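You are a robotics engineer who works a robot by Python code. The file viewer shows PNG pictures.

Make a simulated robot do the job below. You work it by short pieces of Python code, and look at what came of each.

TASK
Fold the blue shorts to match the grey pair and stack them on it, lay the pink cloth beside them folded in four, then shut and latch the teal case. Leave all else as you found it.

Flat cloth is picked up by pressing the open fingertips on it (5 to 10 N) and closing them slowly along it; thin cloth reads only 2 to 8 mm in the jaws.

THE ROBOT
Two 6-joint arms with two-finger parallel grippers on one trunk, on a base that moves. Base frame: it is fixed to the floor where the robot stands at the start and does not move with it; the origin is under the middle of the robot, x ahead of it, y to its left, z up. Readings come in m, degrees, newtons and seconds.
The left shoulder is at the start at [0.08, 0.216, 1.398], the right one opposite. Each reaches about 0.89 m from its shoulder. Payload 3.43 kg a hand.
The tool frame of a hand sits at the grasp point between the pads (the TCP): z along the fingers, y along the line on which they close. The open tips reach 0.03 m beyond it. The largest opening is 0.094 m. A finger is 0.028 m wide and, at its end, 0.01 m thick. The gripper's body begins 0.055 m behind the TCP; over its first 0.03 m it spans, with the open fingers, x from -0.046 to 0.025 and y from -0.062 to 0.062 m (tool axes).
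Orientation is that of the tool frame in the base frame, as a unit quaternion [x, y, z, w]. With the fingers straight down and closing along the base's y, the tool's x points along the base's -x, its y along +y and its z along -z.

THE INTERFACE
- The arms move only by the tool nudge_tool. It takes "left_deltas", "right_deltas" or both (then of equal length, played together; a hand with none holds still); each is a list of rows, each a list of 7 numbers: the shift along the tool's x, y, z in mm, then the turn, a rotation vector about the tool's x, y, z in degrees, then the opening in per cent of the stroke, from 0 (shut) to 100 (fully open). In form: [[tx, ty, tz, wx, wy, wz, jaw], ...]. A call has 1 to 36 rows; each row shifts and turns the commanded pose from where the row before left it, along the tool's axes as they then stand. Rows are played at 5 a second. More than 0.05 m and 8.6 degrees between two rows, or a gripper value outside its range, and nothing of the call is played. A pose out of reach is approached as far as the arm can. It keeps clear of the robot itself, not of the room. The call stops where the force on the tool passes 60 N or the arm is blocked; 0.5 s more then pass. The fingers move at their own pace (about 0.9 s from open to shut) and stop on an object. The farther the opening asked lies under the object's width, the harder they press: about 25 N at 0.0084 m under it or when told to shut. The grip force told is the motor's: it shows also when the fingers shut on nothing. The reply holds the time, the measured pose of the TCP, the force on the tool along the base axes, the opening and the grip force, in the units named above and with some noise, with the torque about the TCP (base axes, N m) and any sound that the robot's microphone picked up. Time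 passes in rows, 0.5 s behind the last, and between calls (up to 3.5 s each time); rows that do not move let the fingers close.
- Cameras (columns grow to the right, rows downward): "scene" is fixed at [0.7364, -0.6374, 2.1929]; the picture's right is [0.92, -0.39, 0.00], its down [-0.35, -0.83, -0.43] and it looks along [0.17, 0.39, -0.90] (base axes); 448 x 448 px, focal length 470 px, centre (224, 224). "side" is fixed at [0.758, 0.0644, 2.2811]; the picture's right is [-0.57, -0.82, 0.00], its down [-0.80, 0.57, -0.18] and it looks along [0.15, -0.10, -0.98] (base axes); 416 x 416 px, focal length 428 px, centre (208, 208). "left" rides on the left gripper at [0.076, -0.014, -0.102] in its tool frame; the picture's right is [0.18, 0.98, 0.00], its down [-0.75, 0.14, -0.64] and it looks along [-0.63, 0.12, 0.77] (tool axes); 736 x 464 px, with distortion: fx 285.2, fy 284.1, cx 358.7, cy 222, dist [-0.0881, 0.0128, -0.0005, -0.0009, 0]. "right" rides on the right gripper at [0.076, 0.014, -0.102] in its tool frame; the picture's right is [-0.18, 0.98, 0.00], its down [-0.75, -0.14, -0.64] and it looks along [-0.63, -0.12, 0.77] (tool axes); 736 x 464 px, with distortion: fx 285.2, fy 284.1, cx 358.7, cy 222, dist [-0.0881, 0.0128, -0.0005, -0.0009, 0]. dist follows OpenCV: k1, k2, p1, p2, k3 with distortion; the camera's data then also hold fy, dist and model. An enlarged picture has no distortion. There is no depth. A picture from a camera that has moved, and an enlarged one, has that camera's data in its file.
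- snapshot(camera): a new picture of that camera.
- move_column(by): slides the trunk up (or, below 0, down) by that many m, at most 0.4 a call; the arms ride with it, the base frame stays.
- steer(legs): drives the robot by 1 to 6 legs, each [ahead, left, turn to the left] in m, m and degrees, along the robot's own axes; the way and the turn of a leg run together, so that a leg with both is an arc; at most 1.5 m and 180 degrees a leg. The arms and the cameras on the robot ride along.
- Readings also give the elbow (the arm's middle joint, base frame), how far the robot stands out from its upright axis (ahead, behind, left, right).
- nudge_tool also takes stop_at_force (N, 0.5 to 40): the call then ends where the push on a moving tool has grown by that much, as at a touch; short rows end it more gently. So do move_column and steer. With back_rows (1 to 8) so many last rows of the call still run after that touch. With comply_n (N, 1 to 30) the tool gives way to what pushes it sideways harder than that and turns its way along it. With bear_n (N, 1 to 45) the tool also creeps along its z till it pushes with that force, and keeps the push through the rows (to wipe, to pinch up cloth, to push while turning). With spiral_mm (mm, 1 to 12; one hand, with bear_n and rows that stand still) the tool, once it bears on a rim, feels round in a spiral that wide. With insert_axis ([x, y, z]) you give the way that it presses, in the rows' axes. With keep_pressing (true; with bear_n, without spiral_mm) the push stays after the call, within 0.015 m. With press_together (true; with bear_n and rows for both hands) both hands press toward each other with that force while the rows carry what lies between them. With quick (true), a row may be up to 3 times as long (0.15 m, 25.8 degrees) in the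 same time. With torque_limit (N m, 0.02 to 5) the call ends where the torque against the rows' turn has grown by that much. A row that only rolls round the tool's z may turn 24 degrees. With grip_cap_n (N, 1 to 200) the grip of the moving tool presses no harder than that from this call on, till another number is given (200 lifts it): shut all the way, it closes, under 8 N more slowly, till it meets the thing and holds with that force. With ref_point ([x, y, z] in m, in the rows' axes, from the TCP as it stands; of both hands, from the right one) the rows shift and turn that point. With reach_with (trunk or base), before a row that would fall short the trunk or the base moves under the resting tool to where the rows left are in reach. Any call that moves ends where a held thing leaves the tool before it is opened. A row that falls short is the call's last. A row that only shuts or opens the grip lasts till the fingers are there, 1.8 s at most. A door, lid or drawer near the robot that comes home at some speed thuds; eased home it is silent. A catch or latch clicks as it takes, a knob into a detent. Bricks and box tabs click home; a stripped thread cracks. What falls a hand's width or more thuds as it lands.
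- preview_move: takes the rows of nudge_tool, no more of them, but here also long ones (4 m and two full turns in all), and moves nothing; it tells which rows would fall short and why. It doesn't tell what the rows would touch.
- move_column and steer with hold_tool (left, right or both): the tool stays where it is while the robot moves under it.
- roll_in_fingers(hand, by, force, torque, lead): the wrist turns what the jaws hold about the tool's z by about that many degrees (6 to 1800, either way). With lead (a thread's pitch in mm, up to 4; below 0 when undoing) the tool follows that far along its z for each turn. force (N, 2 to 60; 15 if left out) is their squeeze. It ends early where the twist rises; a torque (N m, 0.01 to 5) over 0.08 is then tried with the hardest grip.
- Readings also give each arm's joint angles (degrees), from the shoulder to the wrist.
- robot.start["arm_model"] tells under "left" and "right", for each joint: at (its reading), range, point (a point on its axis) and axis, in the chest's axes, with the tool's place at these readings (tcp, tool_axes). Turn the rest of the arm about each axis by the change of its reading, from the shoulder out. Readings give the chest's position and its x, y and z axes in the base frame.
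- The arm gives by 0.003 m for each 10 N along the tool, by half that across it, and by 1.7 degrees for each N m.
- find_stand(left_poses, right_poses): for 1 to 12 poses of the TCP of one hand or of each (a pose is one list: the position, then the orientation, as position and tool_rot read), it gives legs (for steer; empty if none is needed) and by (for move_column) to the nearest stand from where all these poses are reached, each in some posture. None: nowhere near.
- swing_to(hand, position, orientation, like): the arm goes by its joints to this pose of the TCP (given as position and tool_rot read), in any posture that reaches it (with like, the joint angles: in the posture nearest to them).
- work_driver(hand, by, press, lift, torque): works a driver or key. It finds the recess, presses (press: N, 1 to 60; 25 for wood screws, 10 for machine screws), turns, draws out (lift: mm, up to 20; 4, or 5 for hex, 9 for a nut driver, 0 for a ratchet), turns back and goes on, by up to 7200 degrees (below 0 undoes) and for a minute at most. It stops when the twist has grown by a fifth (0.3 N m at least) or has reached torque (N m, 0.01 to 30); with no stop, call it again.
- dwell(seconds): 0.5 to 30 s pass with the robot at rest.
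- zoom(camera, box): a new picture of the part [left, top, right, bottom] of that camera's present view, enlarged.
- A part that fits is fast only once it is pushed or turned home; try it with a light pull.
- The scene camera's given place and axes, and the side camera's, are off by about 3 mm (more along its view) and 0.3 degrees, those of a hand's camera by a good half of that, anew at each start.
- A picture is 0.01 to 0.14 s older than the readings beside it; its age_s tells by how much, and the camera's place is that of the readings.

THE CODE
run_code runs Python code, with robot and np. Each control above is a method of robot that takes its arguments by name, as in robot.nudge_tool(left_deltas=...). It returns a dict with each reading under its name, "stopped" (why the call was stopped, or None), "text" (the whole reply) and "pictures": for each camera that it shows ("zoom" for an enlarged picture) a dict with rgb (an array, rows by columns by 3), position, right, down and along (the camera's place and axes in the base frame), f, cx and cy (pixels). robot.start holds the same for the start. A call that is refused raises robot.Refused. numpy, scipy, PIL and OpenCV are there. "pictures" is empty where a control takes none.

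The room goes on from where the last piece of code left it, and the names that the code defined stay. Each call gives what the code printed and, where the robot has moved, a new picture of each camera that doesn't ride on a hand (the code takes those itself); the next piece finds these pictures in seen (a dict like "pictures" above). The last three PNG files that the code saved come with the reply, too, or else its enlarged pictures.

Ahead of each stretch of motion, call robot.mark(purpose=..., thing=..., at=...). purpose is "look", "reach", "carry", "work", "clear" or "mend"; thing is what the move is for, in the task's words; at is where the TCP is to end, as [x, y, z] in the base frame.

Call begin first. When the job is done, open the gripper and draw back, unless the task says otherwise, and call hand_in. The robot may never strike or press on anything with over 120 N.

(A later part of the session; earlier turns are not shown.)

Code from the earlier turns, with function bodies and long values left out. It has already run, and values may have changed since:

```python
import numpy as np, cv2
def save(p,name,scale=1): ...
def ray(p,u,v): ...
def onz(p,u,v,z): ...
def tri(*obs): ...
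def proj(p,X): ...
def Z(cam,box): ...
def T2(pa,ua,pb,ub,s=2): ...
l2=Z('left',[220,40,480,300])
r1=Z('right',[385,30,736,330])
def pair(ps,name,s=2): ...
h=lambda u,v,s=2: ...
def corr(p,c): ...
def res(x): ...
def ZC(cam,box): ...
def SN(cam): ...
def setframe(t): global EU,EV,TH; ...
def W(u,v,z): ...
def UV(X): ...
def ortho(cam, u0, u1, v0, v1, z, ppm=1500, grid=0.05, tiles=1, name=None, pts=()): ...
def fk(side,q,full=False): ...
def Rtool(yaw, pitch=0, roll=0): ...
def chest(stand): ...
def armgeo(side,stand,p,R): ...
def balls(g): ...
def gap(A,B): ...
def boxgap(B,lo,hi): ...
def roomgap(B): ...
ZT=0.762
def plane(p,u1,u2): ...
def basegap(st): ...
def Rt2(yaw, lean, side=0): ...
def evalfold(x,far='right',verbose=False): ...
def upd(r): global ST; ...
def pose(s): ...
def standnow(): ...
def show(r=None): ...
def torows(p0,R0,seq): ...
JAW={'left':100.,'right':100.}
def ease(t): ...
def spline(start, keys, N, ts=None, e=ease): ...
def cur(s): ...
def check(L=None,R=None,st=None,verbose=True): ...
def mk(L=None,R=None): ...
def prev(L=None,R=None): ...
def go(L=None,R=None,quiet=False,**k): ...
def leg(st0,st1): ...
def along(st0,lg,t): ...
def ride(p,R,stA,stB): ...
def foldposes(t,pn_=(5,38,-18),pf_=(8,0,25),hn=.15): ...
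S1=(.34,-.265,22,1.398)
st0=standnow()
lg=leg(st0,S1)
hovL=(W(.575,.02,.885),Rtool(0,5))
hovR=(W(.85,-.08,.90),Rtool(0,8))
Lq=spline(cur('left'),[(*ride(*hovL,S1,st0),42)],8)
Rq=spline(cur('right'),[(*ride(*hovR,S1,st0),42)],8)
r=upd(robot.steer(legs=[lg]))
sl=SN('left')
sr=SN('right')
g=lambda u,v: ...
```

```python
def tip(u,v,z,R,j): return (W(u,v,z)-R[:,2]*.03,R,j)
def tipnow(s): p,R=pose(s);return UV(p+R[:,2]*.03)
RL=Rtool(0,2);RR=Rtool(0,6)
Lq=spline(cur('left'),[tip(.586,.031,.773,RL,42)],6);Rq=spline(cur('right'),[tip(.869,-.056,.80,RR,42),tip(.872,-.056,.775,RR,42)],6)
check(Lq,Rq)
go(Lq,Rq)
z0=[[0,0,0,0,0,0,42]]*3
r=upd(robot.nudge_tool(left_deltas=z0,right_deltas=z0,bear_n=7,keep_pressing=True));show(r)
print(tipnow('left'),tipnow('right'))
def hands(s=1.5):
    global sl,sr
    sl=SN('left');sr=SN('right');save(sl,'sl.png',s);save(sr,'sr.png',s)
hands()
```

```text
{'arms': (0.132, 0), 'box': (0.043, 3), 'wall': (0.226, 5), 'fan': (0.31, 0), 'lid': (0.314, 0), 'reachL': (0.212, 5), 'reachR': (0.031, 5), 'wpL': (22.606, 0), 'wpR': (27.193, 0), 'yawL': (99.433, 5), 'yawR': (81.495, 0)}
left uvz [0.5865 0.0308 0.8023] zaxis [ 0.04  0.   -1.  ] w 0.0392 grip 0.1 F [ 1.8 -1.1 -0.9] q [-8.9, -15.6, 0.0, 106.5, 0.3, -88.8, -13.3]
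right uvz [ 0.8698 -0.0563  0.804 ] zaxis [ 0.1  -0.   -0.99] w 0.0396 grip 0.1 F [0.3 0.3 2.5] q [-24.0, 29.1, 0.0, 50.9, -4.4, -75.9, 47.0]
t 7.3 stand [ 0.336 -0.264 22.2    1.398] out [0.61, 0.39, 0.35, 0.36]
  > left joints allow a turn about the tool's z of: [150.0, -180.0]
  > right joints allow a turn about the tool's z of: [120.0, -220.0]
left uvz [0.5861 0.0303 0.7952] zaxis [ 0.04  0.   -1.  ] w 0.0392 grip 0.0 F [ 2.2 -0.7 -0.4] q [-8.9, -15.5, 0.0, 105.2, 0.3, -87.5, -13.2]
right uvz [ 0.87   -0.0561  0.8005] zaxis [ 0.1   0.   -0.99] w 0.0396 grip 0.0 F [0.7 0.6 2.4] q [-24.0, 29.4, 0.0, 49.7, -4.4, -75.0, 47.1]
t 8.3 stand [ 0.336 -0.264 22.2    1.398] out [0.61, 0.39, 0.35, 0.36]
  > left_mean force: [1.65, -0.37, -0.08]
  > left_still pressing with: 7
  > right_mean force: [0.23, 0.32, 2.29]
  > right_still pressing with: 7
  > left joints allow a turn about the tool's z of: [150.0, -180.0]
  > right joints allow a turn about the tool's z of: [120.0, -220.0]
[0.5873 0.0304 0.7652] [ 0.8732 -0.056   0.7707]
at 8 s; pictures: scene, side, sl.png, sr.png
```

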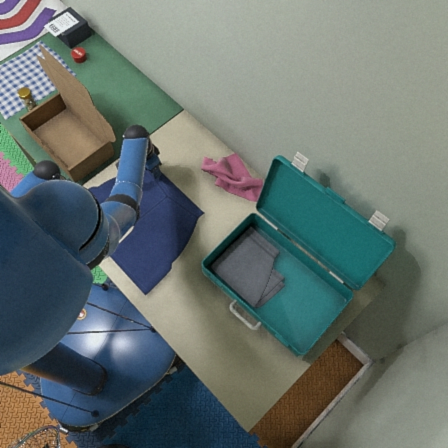

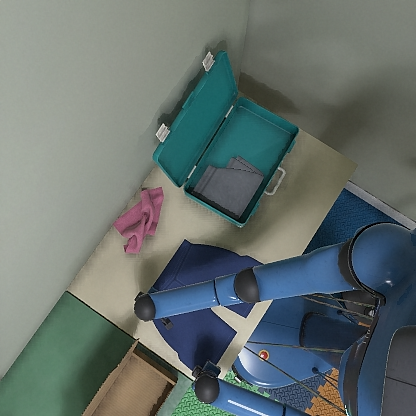

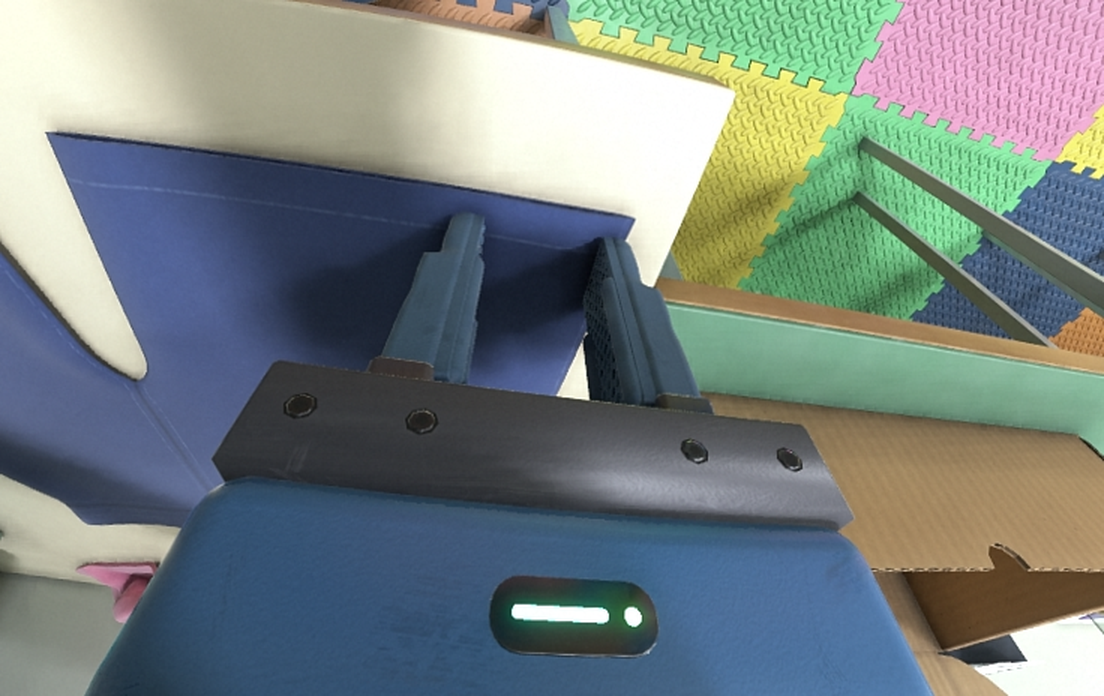

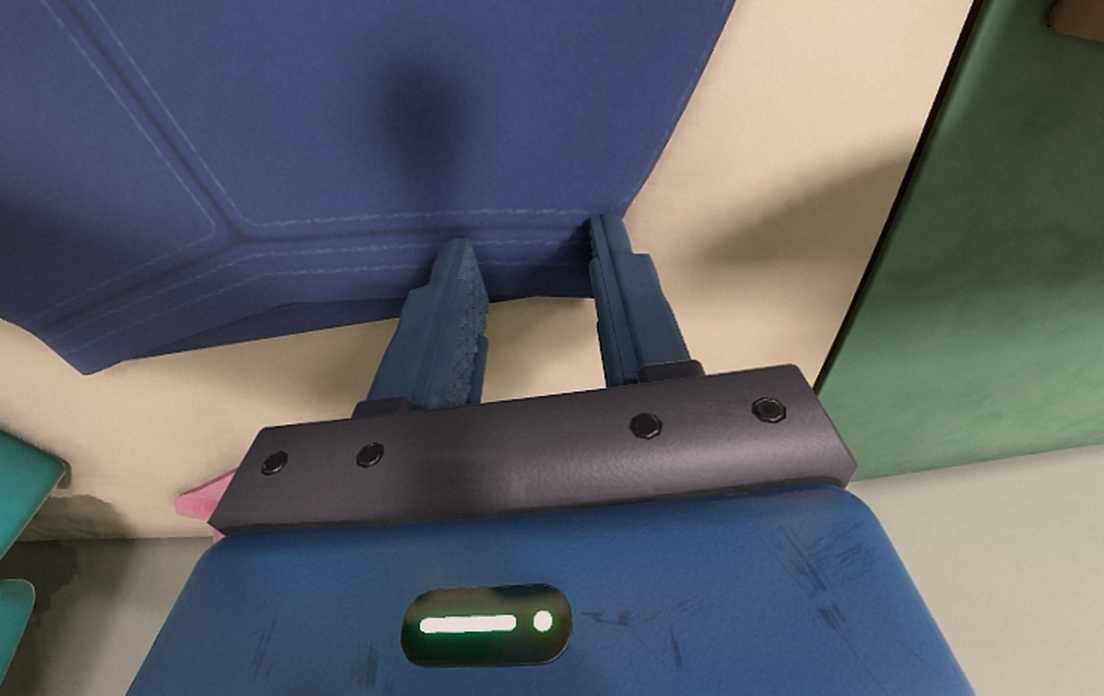

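```python
z0=[[0,0,0,0,0,0,42]]*4
r=upd(robot.nudge_tool(left_deltas=z0,right_deltas=z0,bear_n=8,keep_pressing=True));show(r)
print(tipnow('left'),tipnow('right'))
```

```text
left uvz [0.5861 0.0305 0.7929] zaxis [ 0.04  0.   -1.  ] w 0.0392 grip 0.0 F [-0.1 -0.4  8.2] q [-8.8, -15.3, 0.0, 104.6, 0.4, -87.2, -13.4]
right uvz [ 0.8705 -0.0568  0.7957] zaxis [ 0.1   0.   -0.99] w 0.0396 grip 0.0 F [0.2 1.5 2.9] q [-23.9, 30.0, 0.0, 47.8, -4.4, -73.6, 47.1]
t 9.6 stand [ 0.336 -0.264 22.2    1.398] out [0.61, 0.39, 0.35, 0.36]
  > left_mean force: [0.53, -0.4, 6.26]
  > left_still pressing with: 8
  > right_mean force: [0.2, 1.15, 2.46]
  > right_still pressing with: 8
  > left joints allow a turn about the tool's z of: [150.0, -180.0]
  > right joints allow a turn about the tool's z of: [120.0, -220.0]
[0.5873 0.0305 0.7629] [ 0.8736 -0.0567  0.7659]
at 10 s; pictures: scene, side
```

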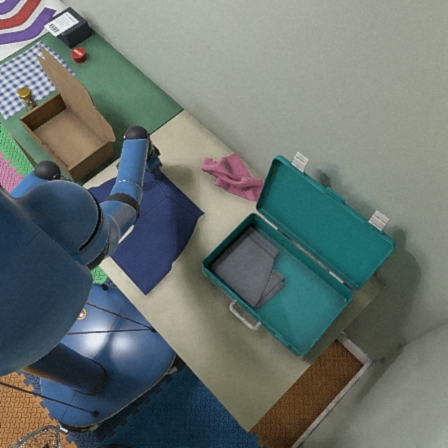

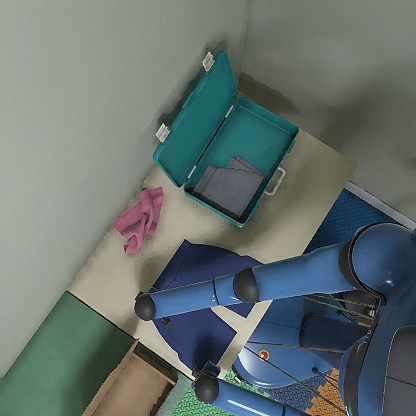

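```python
js=[42]*6+[37,32,27,22,17,12,6,0,0,0]
sh=[0]*7+[-1.9]*7+[0,0]
rows=[[0,s,0,0,0,0,j] for s,j in zip(sh,js)]
robot.mark(purpose='reach',thing='blue shorts',at=[float(x) for x in W(.586,.017,.793)])
r=upd(robot.nudge_tool(left_deltas=rows,right_deltas=rows,bear_n=9));JAW.update(left=0,right=0);show(r)
print(tipnow('left'),tipnow('right'))
hands()
```

```text
left uvz [0.587  0.018  0.7929] zaxis [ 0.04  0.   -1.  ] w 0.0072 grip 3.7 F [1.6 3.3 8.9] q [-11.7, -15.5, 0.0, 104.7, 0.2, -87.2, -10.3]
right uvz [ 0.8712 -0.0682  0.7942] zaxis [ 0.11  0.01 -0.99] w 0.0088 grip 7.2 F [ 1.3  2.7 10. ] q [-22.8, 28.0, 0.0, 50.8, -4.2, -74.2, 46.2]
t 13.3 stand [ 0.336 -0.264 22.2    1.398] out [0.61, 0.39, 0.35, 0.36]
  > left_mean force: [0.4, 3.49, 8.71]
  > right_mean force: [0.1, 2.98, 9.62]
  > left joints allow a turn about the tool's z of: [160.0, -180.0]
  > right joints allow a turn about the tool's z of: [120.0, -210.0]
[0.5881 0.0181 0.7629] [ 0.8744 -0.068   0.7644]
at 13 s; pictures: scene, side, sl.png, sr.png
```

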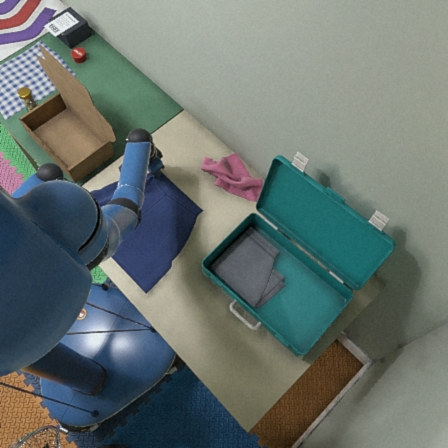

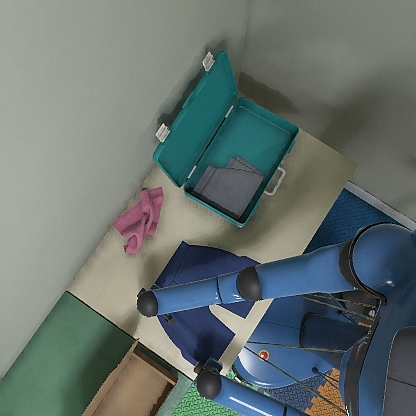

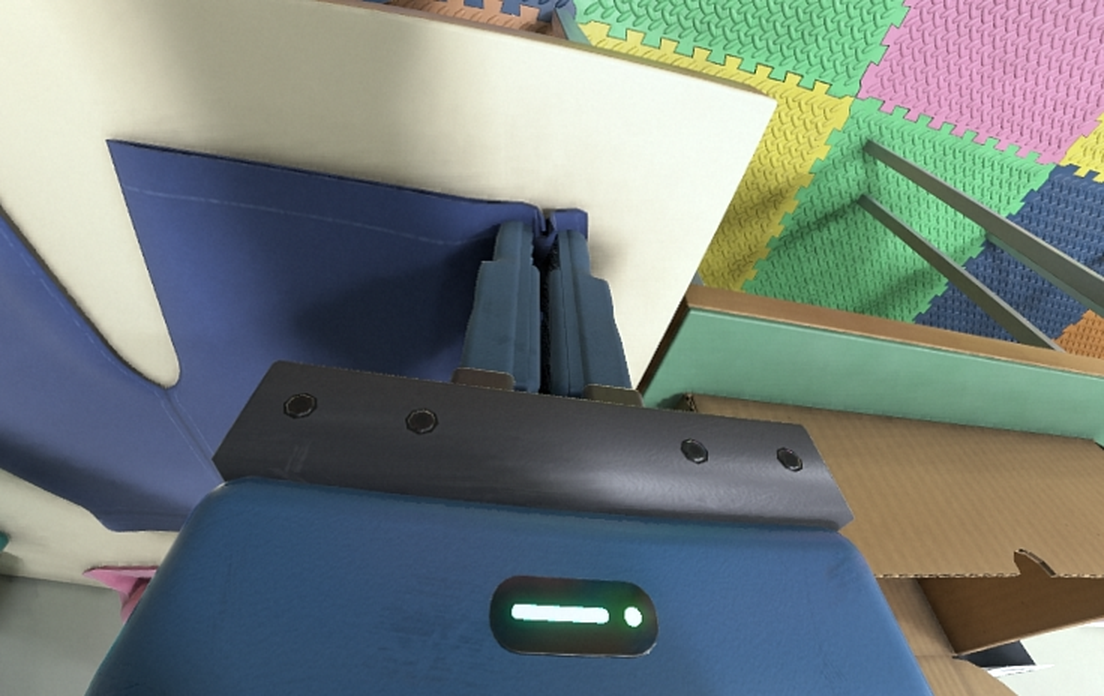

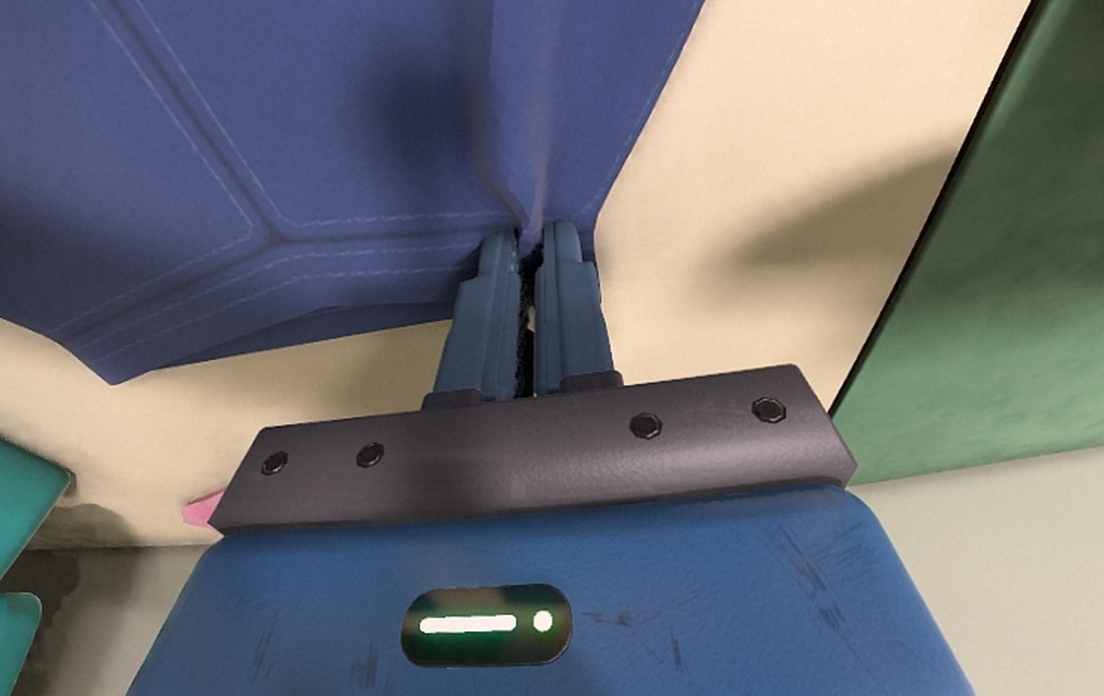

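```python
ortho('side',0.5,0.95,-0.42,0.14,0.766,ppm=2200,grid=0.02,tiles=2,name='o2.png')
save(Z('left',[300,110,420,190]),'l1.png',1);save(Z('right',[290,110,410,190]),'r1.png',1)
```

```text
at 13 s; pictures: o2.png, l1.png, r1.png
```

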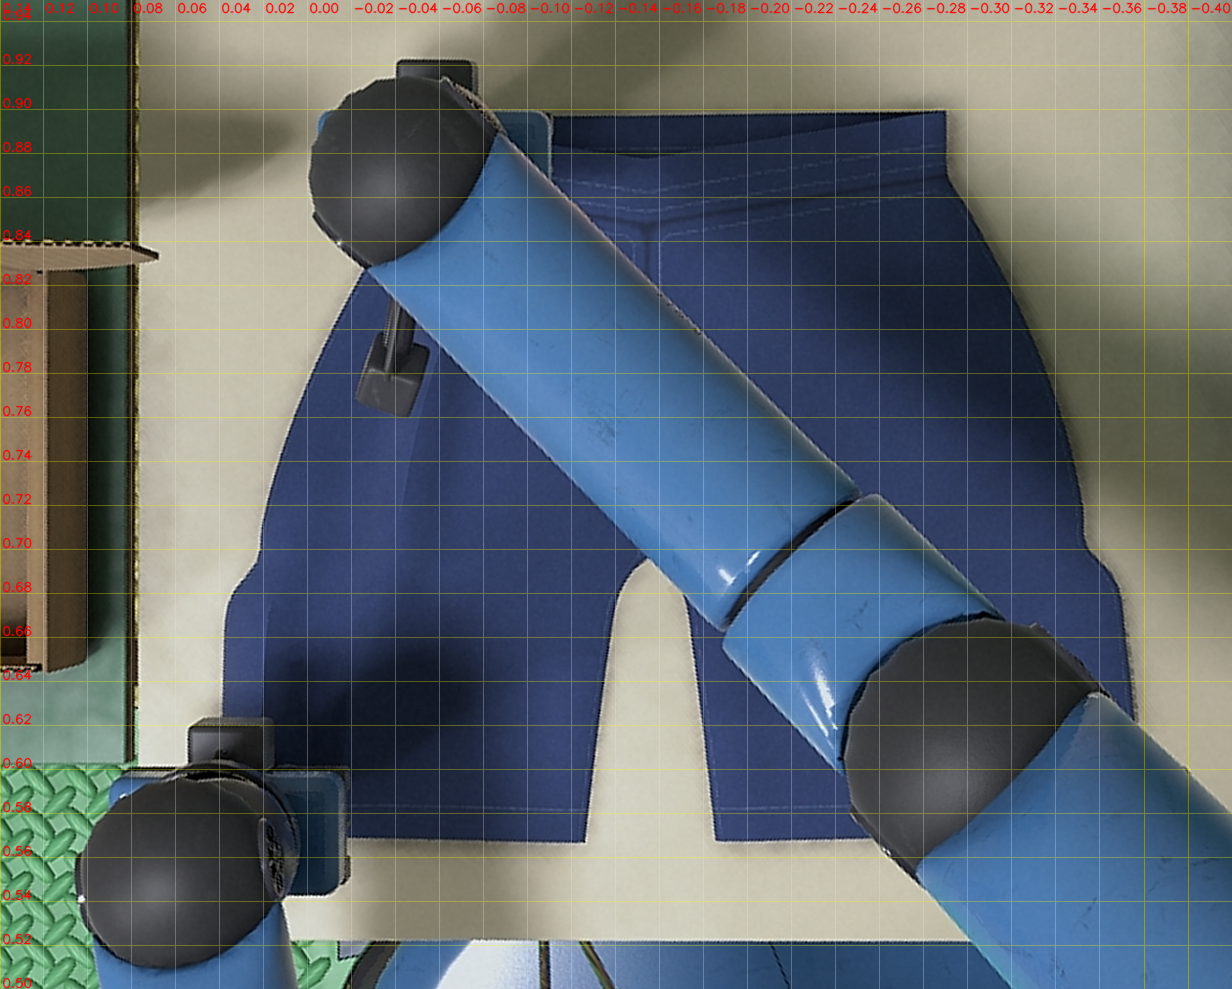

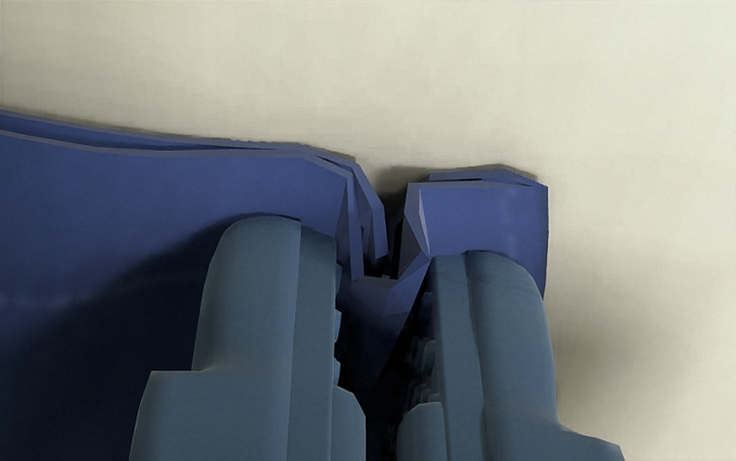

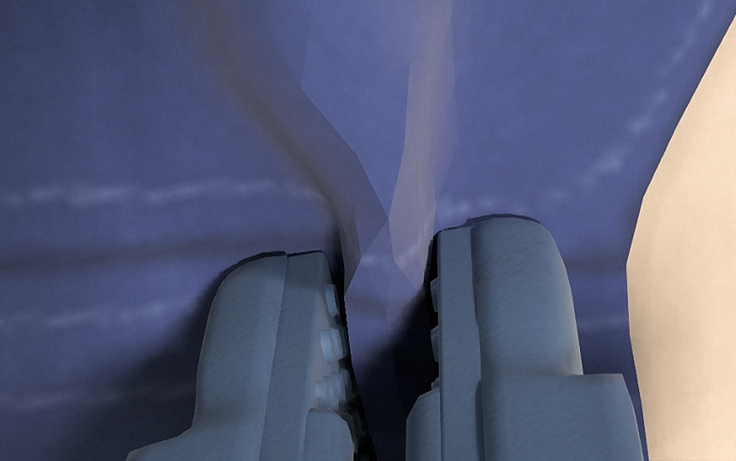

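```python
tl=tipnow('left');tr=tipnow('right')
def sm(x): x=np.clip(x,0,1);return x*x*(3-2*x)
def fold1(t,endroll=-14,endpitch=12):
    k=(1-np.cos(np.pi*t))/2;s=sm((t-.25)/.45);e=sm((t-.82)/.18)
    Rn=Rtool(0,2+18*s+(endpitch-20)*e,-22*s+(endroll+22)*e);Rf=Rtool(0,6-6*t,25*sm(t))
    return (tip(tl[0]-.001*k,tl[1]+(-.319-tl[1])*k,tl[2]+(.781-tl[2])*k+.135*np.sin(np.pi*t),Rn,0),
            tip(tr[0]+.001*k,tr[1]+(-.229-tr[1])*k,tr[2]+(.781-tr[2])*k+.062*np.sin(np.pi*t),Rf,0))
N=24;tt=ease(np.arange(1,N+1)/N)
F=[fold1(t) for t in tt];Lq=[f[0] for f in F];Rq=[f[1] for f in F]
st=standnow()
print([round(gap(balls(armgeo('left',st,*l[:2])),balls(armgeo('right',st,*r_[:2]))),3) for l,r_ in F])
check(Lq,Rq);prev(Lq,Rq)
```

```text
[np.float64(0.133), np.float64(0.133), np.float64(0.133), np.float64(0.133), np.float64(0.133), np.float64(0.133), np.float64(0.133), np.float64(0.134), np.float64(0.13), np.float64(0.122), np.float64(0.116), np.float64(0.109), np.float64(0.102), np.float64(0.093), np.float64(0.08), np.float64(0.067), np.float64(0.059), np.float64(0.057), np.float64(0.058), np.float64(0.061), np.float64(0.063), np.float64(0.057), np.float64(0.055), np.float64(0.056)]
{'arms': (0.055, 22), 'box': (0.052, 0), 'wall': (0.208, 23), 'fan': (0.275, 19), 'lid': (0.109, 23), 'reachL': (0.178, 23), 'reachR': (0.032, 0), 'wpL': (14.455, 8), 'wpR': (32.421, 12), 'yawL': (37.28, 23), 'yawR': (83.678, 0)}
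left_deltas 24 max step 29.5 5.6
right_deltas 24 max step 16.2 2.2
left hand would fall short: row 17, 18, 19, 20, 21, 22, 23, 24 (row 17: the arm would meet the robot's body; short by 0.024 m and 0.0 degrees; no clear posture reaches the last pose from here; it does with the base -0.071 m ahead and -0.071 to the left; it does with the tool turned by [-27.0, -12.0, -6.0] degrees about the base axes; with reach_with the robot looks for a place from which the rows are in reach)
at 13 s; pictures: scene, side
```

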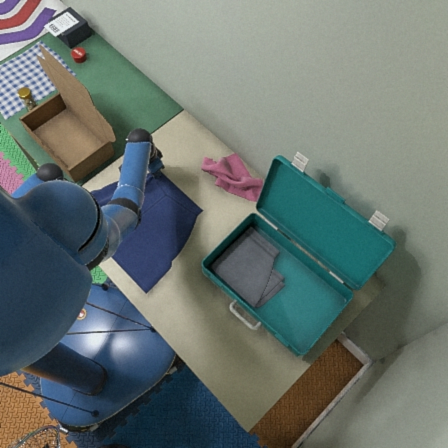

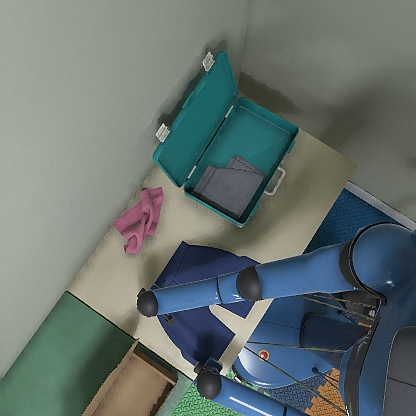

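```python
def fold1(t,mp,mr,ep,er):
    k=(1-np.cos(np.pi*t))/2;s=sm((t-.25)/.45);e=sm((t-.82)/.18)
    Rn=Rtool(0,2+(mp-2)*s+(ep-mp)*e,mr*s+(er-mr)*e);Rf=Rtool(0,6-6*t,25*sm(t))
    return (tip(tl[0]-.001*k,tl[1]+(-.319-tl[1])*k,tl[2]+(.781-tl[2])*k+.135*np.sin(np.pi*t),Rn,0),
            tip(tr[0]+.001*k,tr[1]+(-.229-tr[1])*k,tr[2]+(.781-tr[2])*k+.062*np.sin(np.pi*t),Rf,0))
for prm in[(5,-25,5,-25),(0,-25,0,-20),(-5,-30,-5,-30),(-10,-30,-10,-30),(10,-30,10,-35),(0,-35,0,-40),(-5,-20,-5,-20)]:
    F=[fold1(t,*prm) for t in tt];Lq=[f[0] for f in F];Rq=[f[1] for f in F]
    print(prm,check(Lq,Rq,verbose=False)['arms'],robot.preview_move(**mk(Lq,Rq))['text'][:330])
```

```text
(5, -25, 5, -25) (0.059, 17) left hand would fall short: row 23 (row 23: the arm would meet the robot's body; short by 0.008 m and 0.0 degrees; no clear posture reaches the last pose from here; it does with the base -0.071 m ahead and -0.071 to the left; it does with the tool turned by [-14.0, -6.0, -1.0] degrees about the base axes; with reach_with the rob
(0, -25, 0, -20) (0.057, 17) left hand would fall short: row 22, 23, 24 (row 22: the arm would meet the robot's body; short by 0.011 m and 1.0 degrees; no clear posture reaches the last pose from here; it does with the base -0.071 m ahead and -0.071 to the left; it does with the tool turned by [-14.0, -5.0, 0.0] degrees about the base axes; with reach_with 
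(-5, -30, -5, -30) (0.062, 17) every row is in reach
(-10, -30, -10, -30) (0.059, 17) every row is in reach
(10, -30, 10, -35) (0.07, 17) every row is in reach
(0, -35, 0, -40) (0.073, 17) every row is in reach
(-5, -20, -5, -20) (0.047, 16) every row is in reach
at 13 s; pictures: scene, side
```

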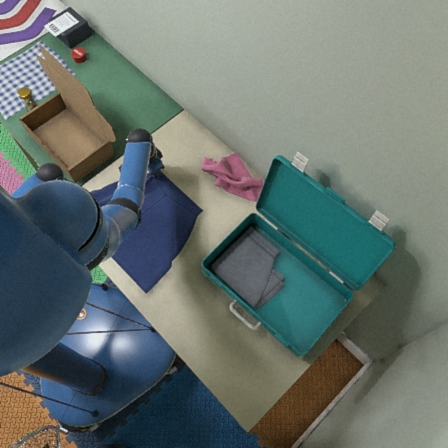

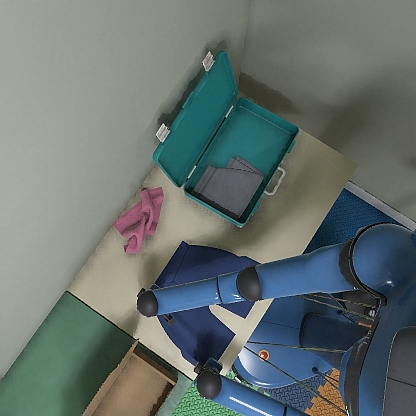

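```python
F=[fold1(t,-8,-23,-9,-23) for t in tt];Lq=[f[0] for f in F];Rq=[f[1] for f in F]
w=check(Lq,Rq);txt=robot.preview_move(**mk(Lq,Rq))['text'];print(txt)
if txt.startswith('every'):
    robot.mark(purpose='work',thing='blue shorts',at=[float(x) for x in Lq[-1][0]])
    go(Lq,Rq);print(tipnow('left'),tipnow('right'));hands()
    ortho('side',0.5,0.95,-0.46,0.0,0.77,ppm=2200,grid=0.02,tiles=2,name='o2.png')
```

```text
{'arms': (0.05, 17), 'box': (0.052, 0), 'wall': (0.208, 23), 'fan': (0.275, 19), 'lid': (0.109, 23), 'reachL': (0.144, 23), 'reachR': (0.032, 0), 'wpL': (6.408, 11), 'wpR': (32.421, 12), 'yawL': (51.501, 23), 'yawR': (83.678, 0)}
every row is in reach
left uvz [ 0.5908 -0.3076  0.8054] zaxis [-0.16 -0.39 -0.91] w 0.0032 grip 24.7 F [4.3 0.3 1. ] q [-56.2, 0.2, 0.0, 88.5, 24.3, -83.8, 30.4]
right uvz [ 0.8755 -0.2439  0.8055] zaxis [ 0.    0.42 -0.91] w 0.0084 grip 6.6 F [-2.8 -0.4  3.1] q [7.6, 7.0, 0.0, 80.5, 23.9, -81.7, 12.4]
t 18.5 stand [ 0.336 -0.264 22.2    1.398] out [0.54, 0.39, 0.35, 0.36]
  > left joints allow a turn about the tool's z of: [200.0, -140.0]
  > right joints allow a turn about the tool's z of: [160.0, -180.0]
[ 0.5861 -0.3193  0.7782] [ 0.8755 -0.2314  0.7782]
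at 19 s; pictures: scene, side, sl.png, sr.png, o2.png
```

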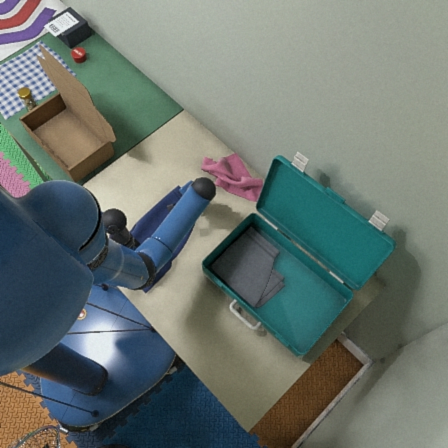

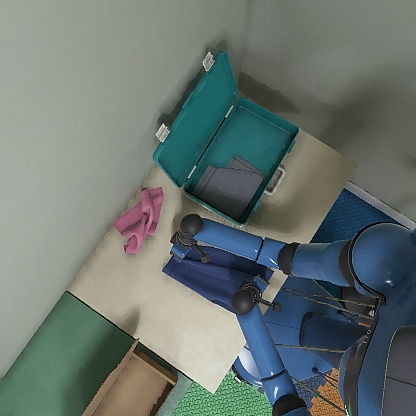

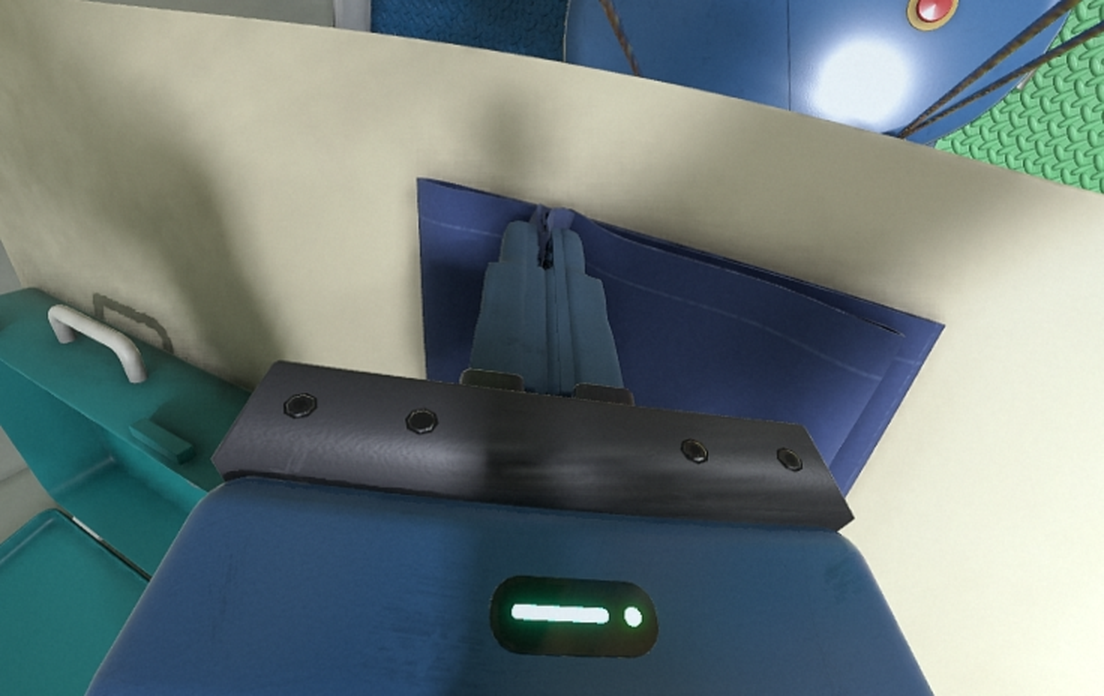

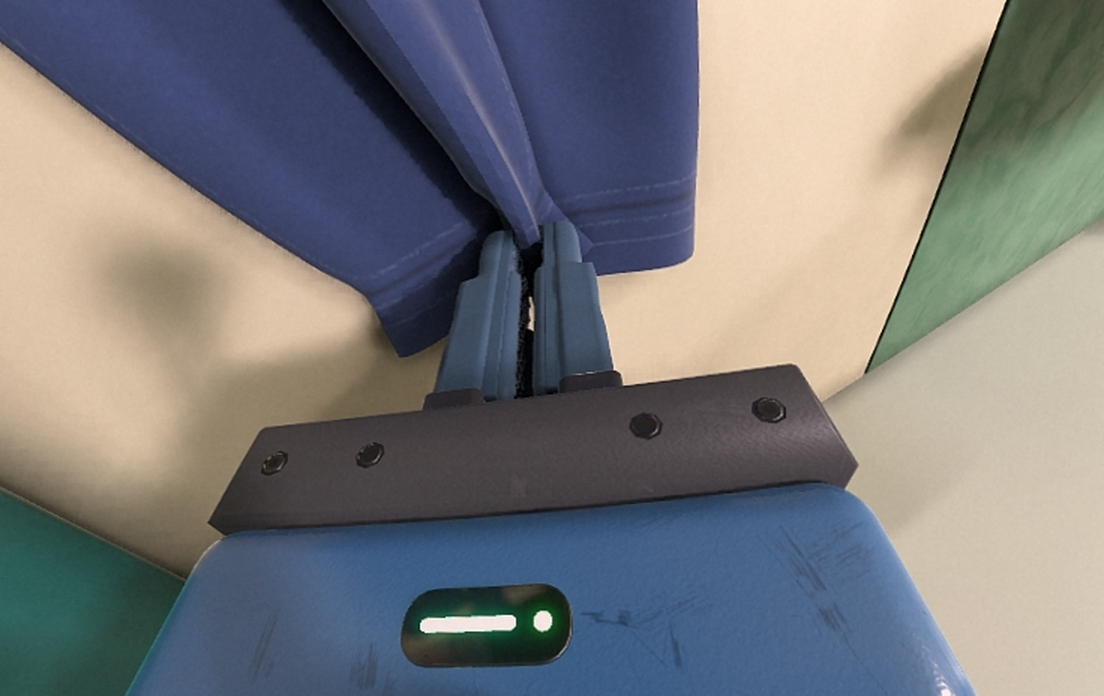

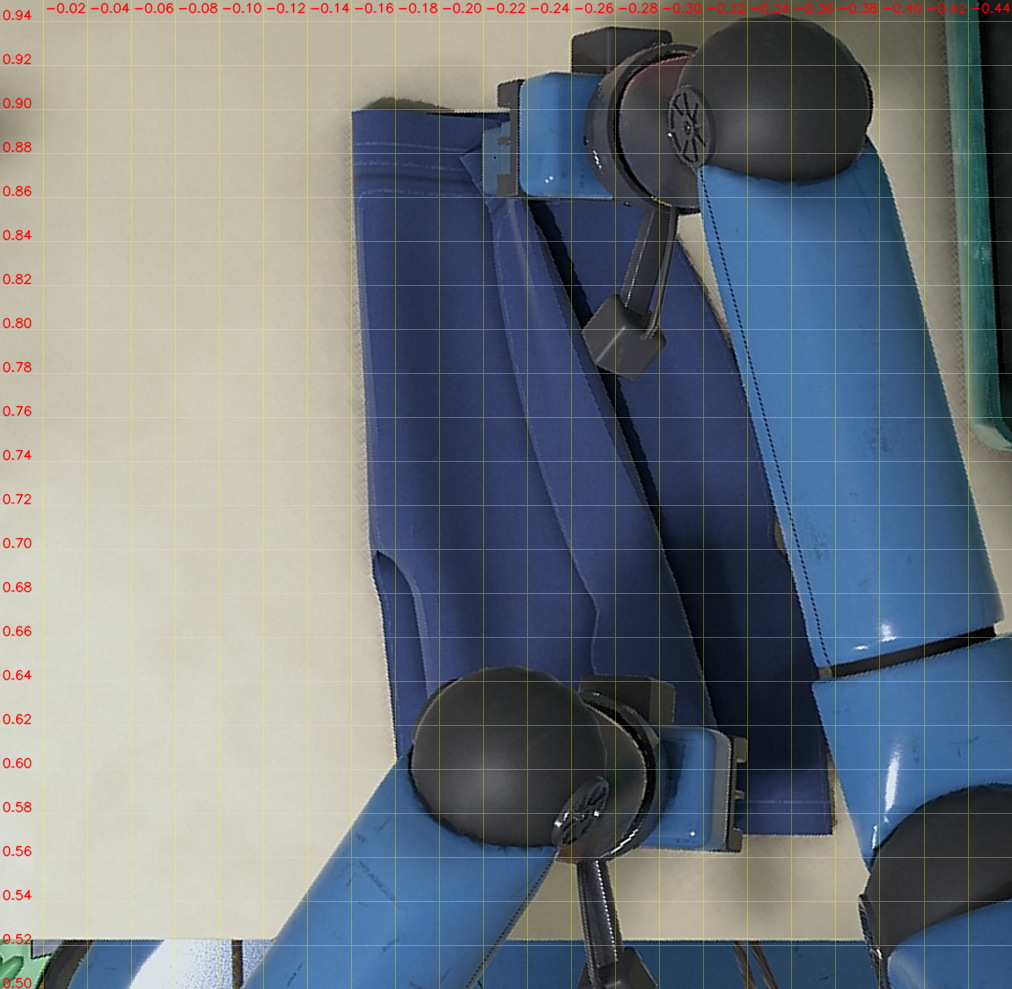

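```python
pl,RLn=pose('left');pr,RRn=pose('right')
Lq=spline(cur('left'),[(pl+W(0,0,.011),RLn,58)],4,e=lambda t:t);Rq=spline(cur('right'),[(pr+W(0,-.004,.009),RRn,58)],4,e=lambda t:t)
Lq.append(Lq[-1]);Rq.append(Rq[-1])
robot.mark(purpose='clear',thing='blue shorts',at=[float(x) for x in Lq[-1][0]])
go(Lq,Rq);hands()
ortho('side',0.5,0.95,-0.46,0.0,0.77,ppm=2200,grid=0.02,tiles=2,name='o2.png')
```

```text
left uvz [ 0.59   -0.3072  0.8156] zaxis [-0.16 -0.39 -0.91] w 0.0548 grip 0.0 F [ 2.4  0.3 -2.1] q [-56.4, -0.2, 0.0, 90.8, 24.1, -85.5, 31.5]
right uvz [ 0.8761 -0.2475  0.8147] zaxis [ 0.    0.41 -0.91] w 0.0544 grip 0.1 F [-1.7  0.2  1.8] q [8.1, 6.7, 0.0, 82.6, 23.8, -83.6, 12.5]
t 19.7 stand [ 0.336 -0.264 22.2    1.398] out [0.54, 0.39, 0.35, 0.36]
  > left joints allow a turn about the tool's z of: [200.0, -140.0]
  > right joints allow a turn about the tool's z of: [160.0, -180.0]
at 20 s; pictures: scene, side, sl.png, sr.png, o2.png
```

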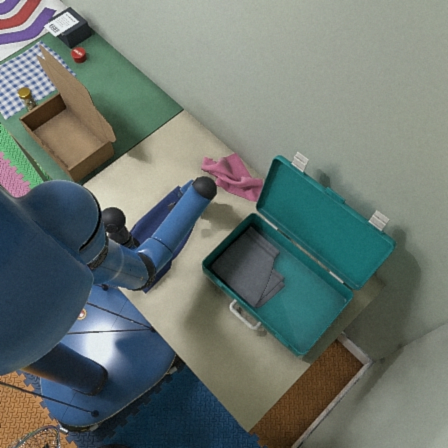

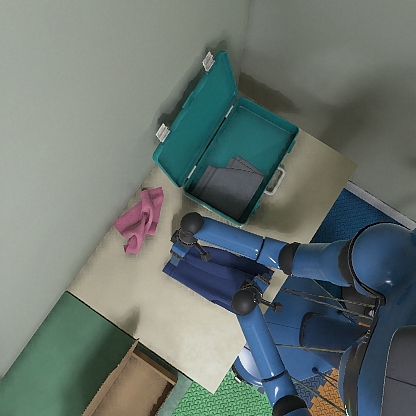

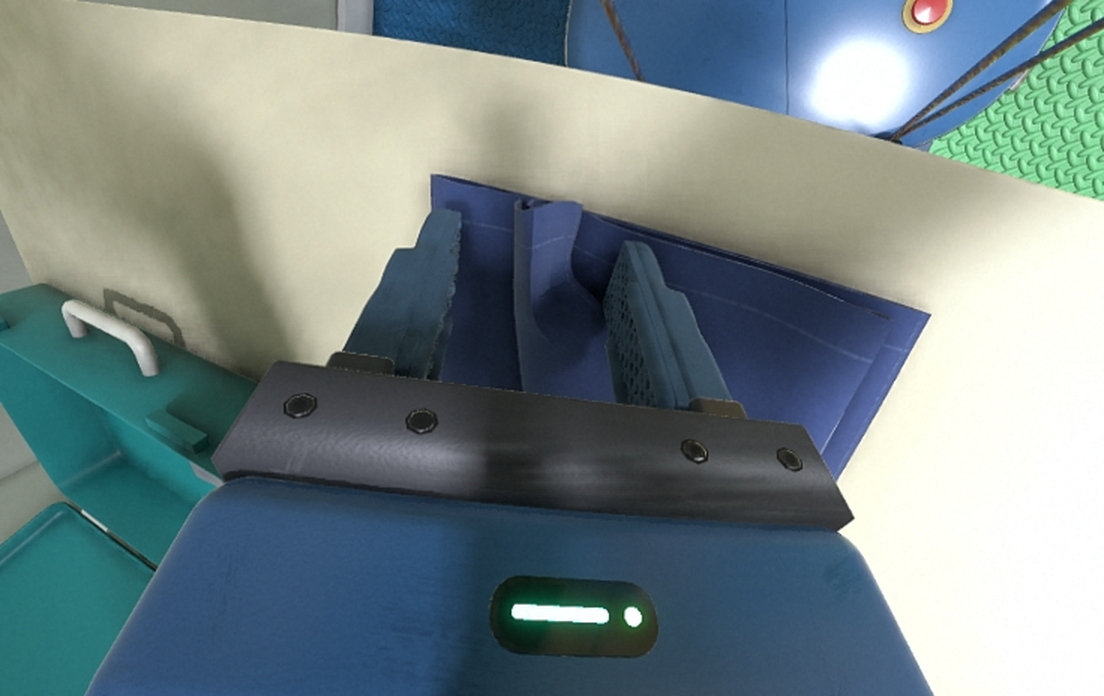

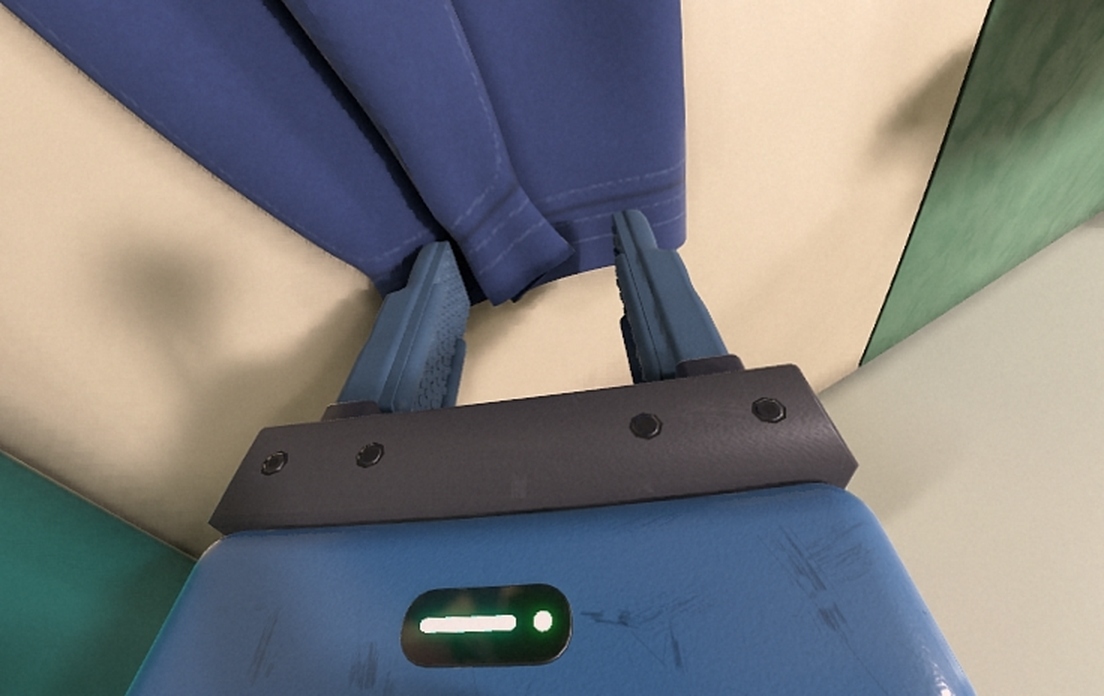

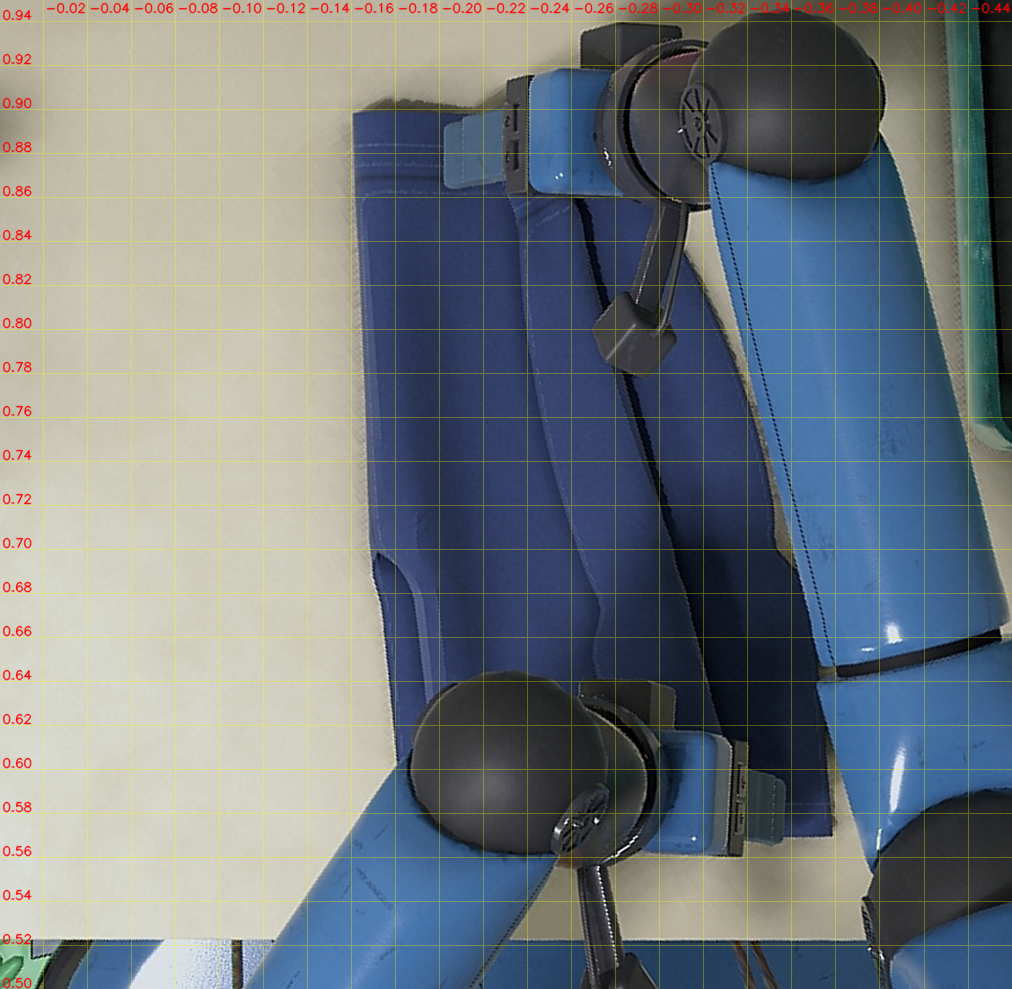

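```python
l1=Z('left',[280,100,480,270]);r1=Z('right',[250,90,470,230]);save(l1,'l1.png',2);save(r1,'r1.png',2)
b=ZC('side',[160,235,280,325]);save(b,'b.png',3)
print(b['rgb'].shape)
```

```text
(416, 416, 3)
at 20 s; pictures: l1.png, r1.png, b.png
```

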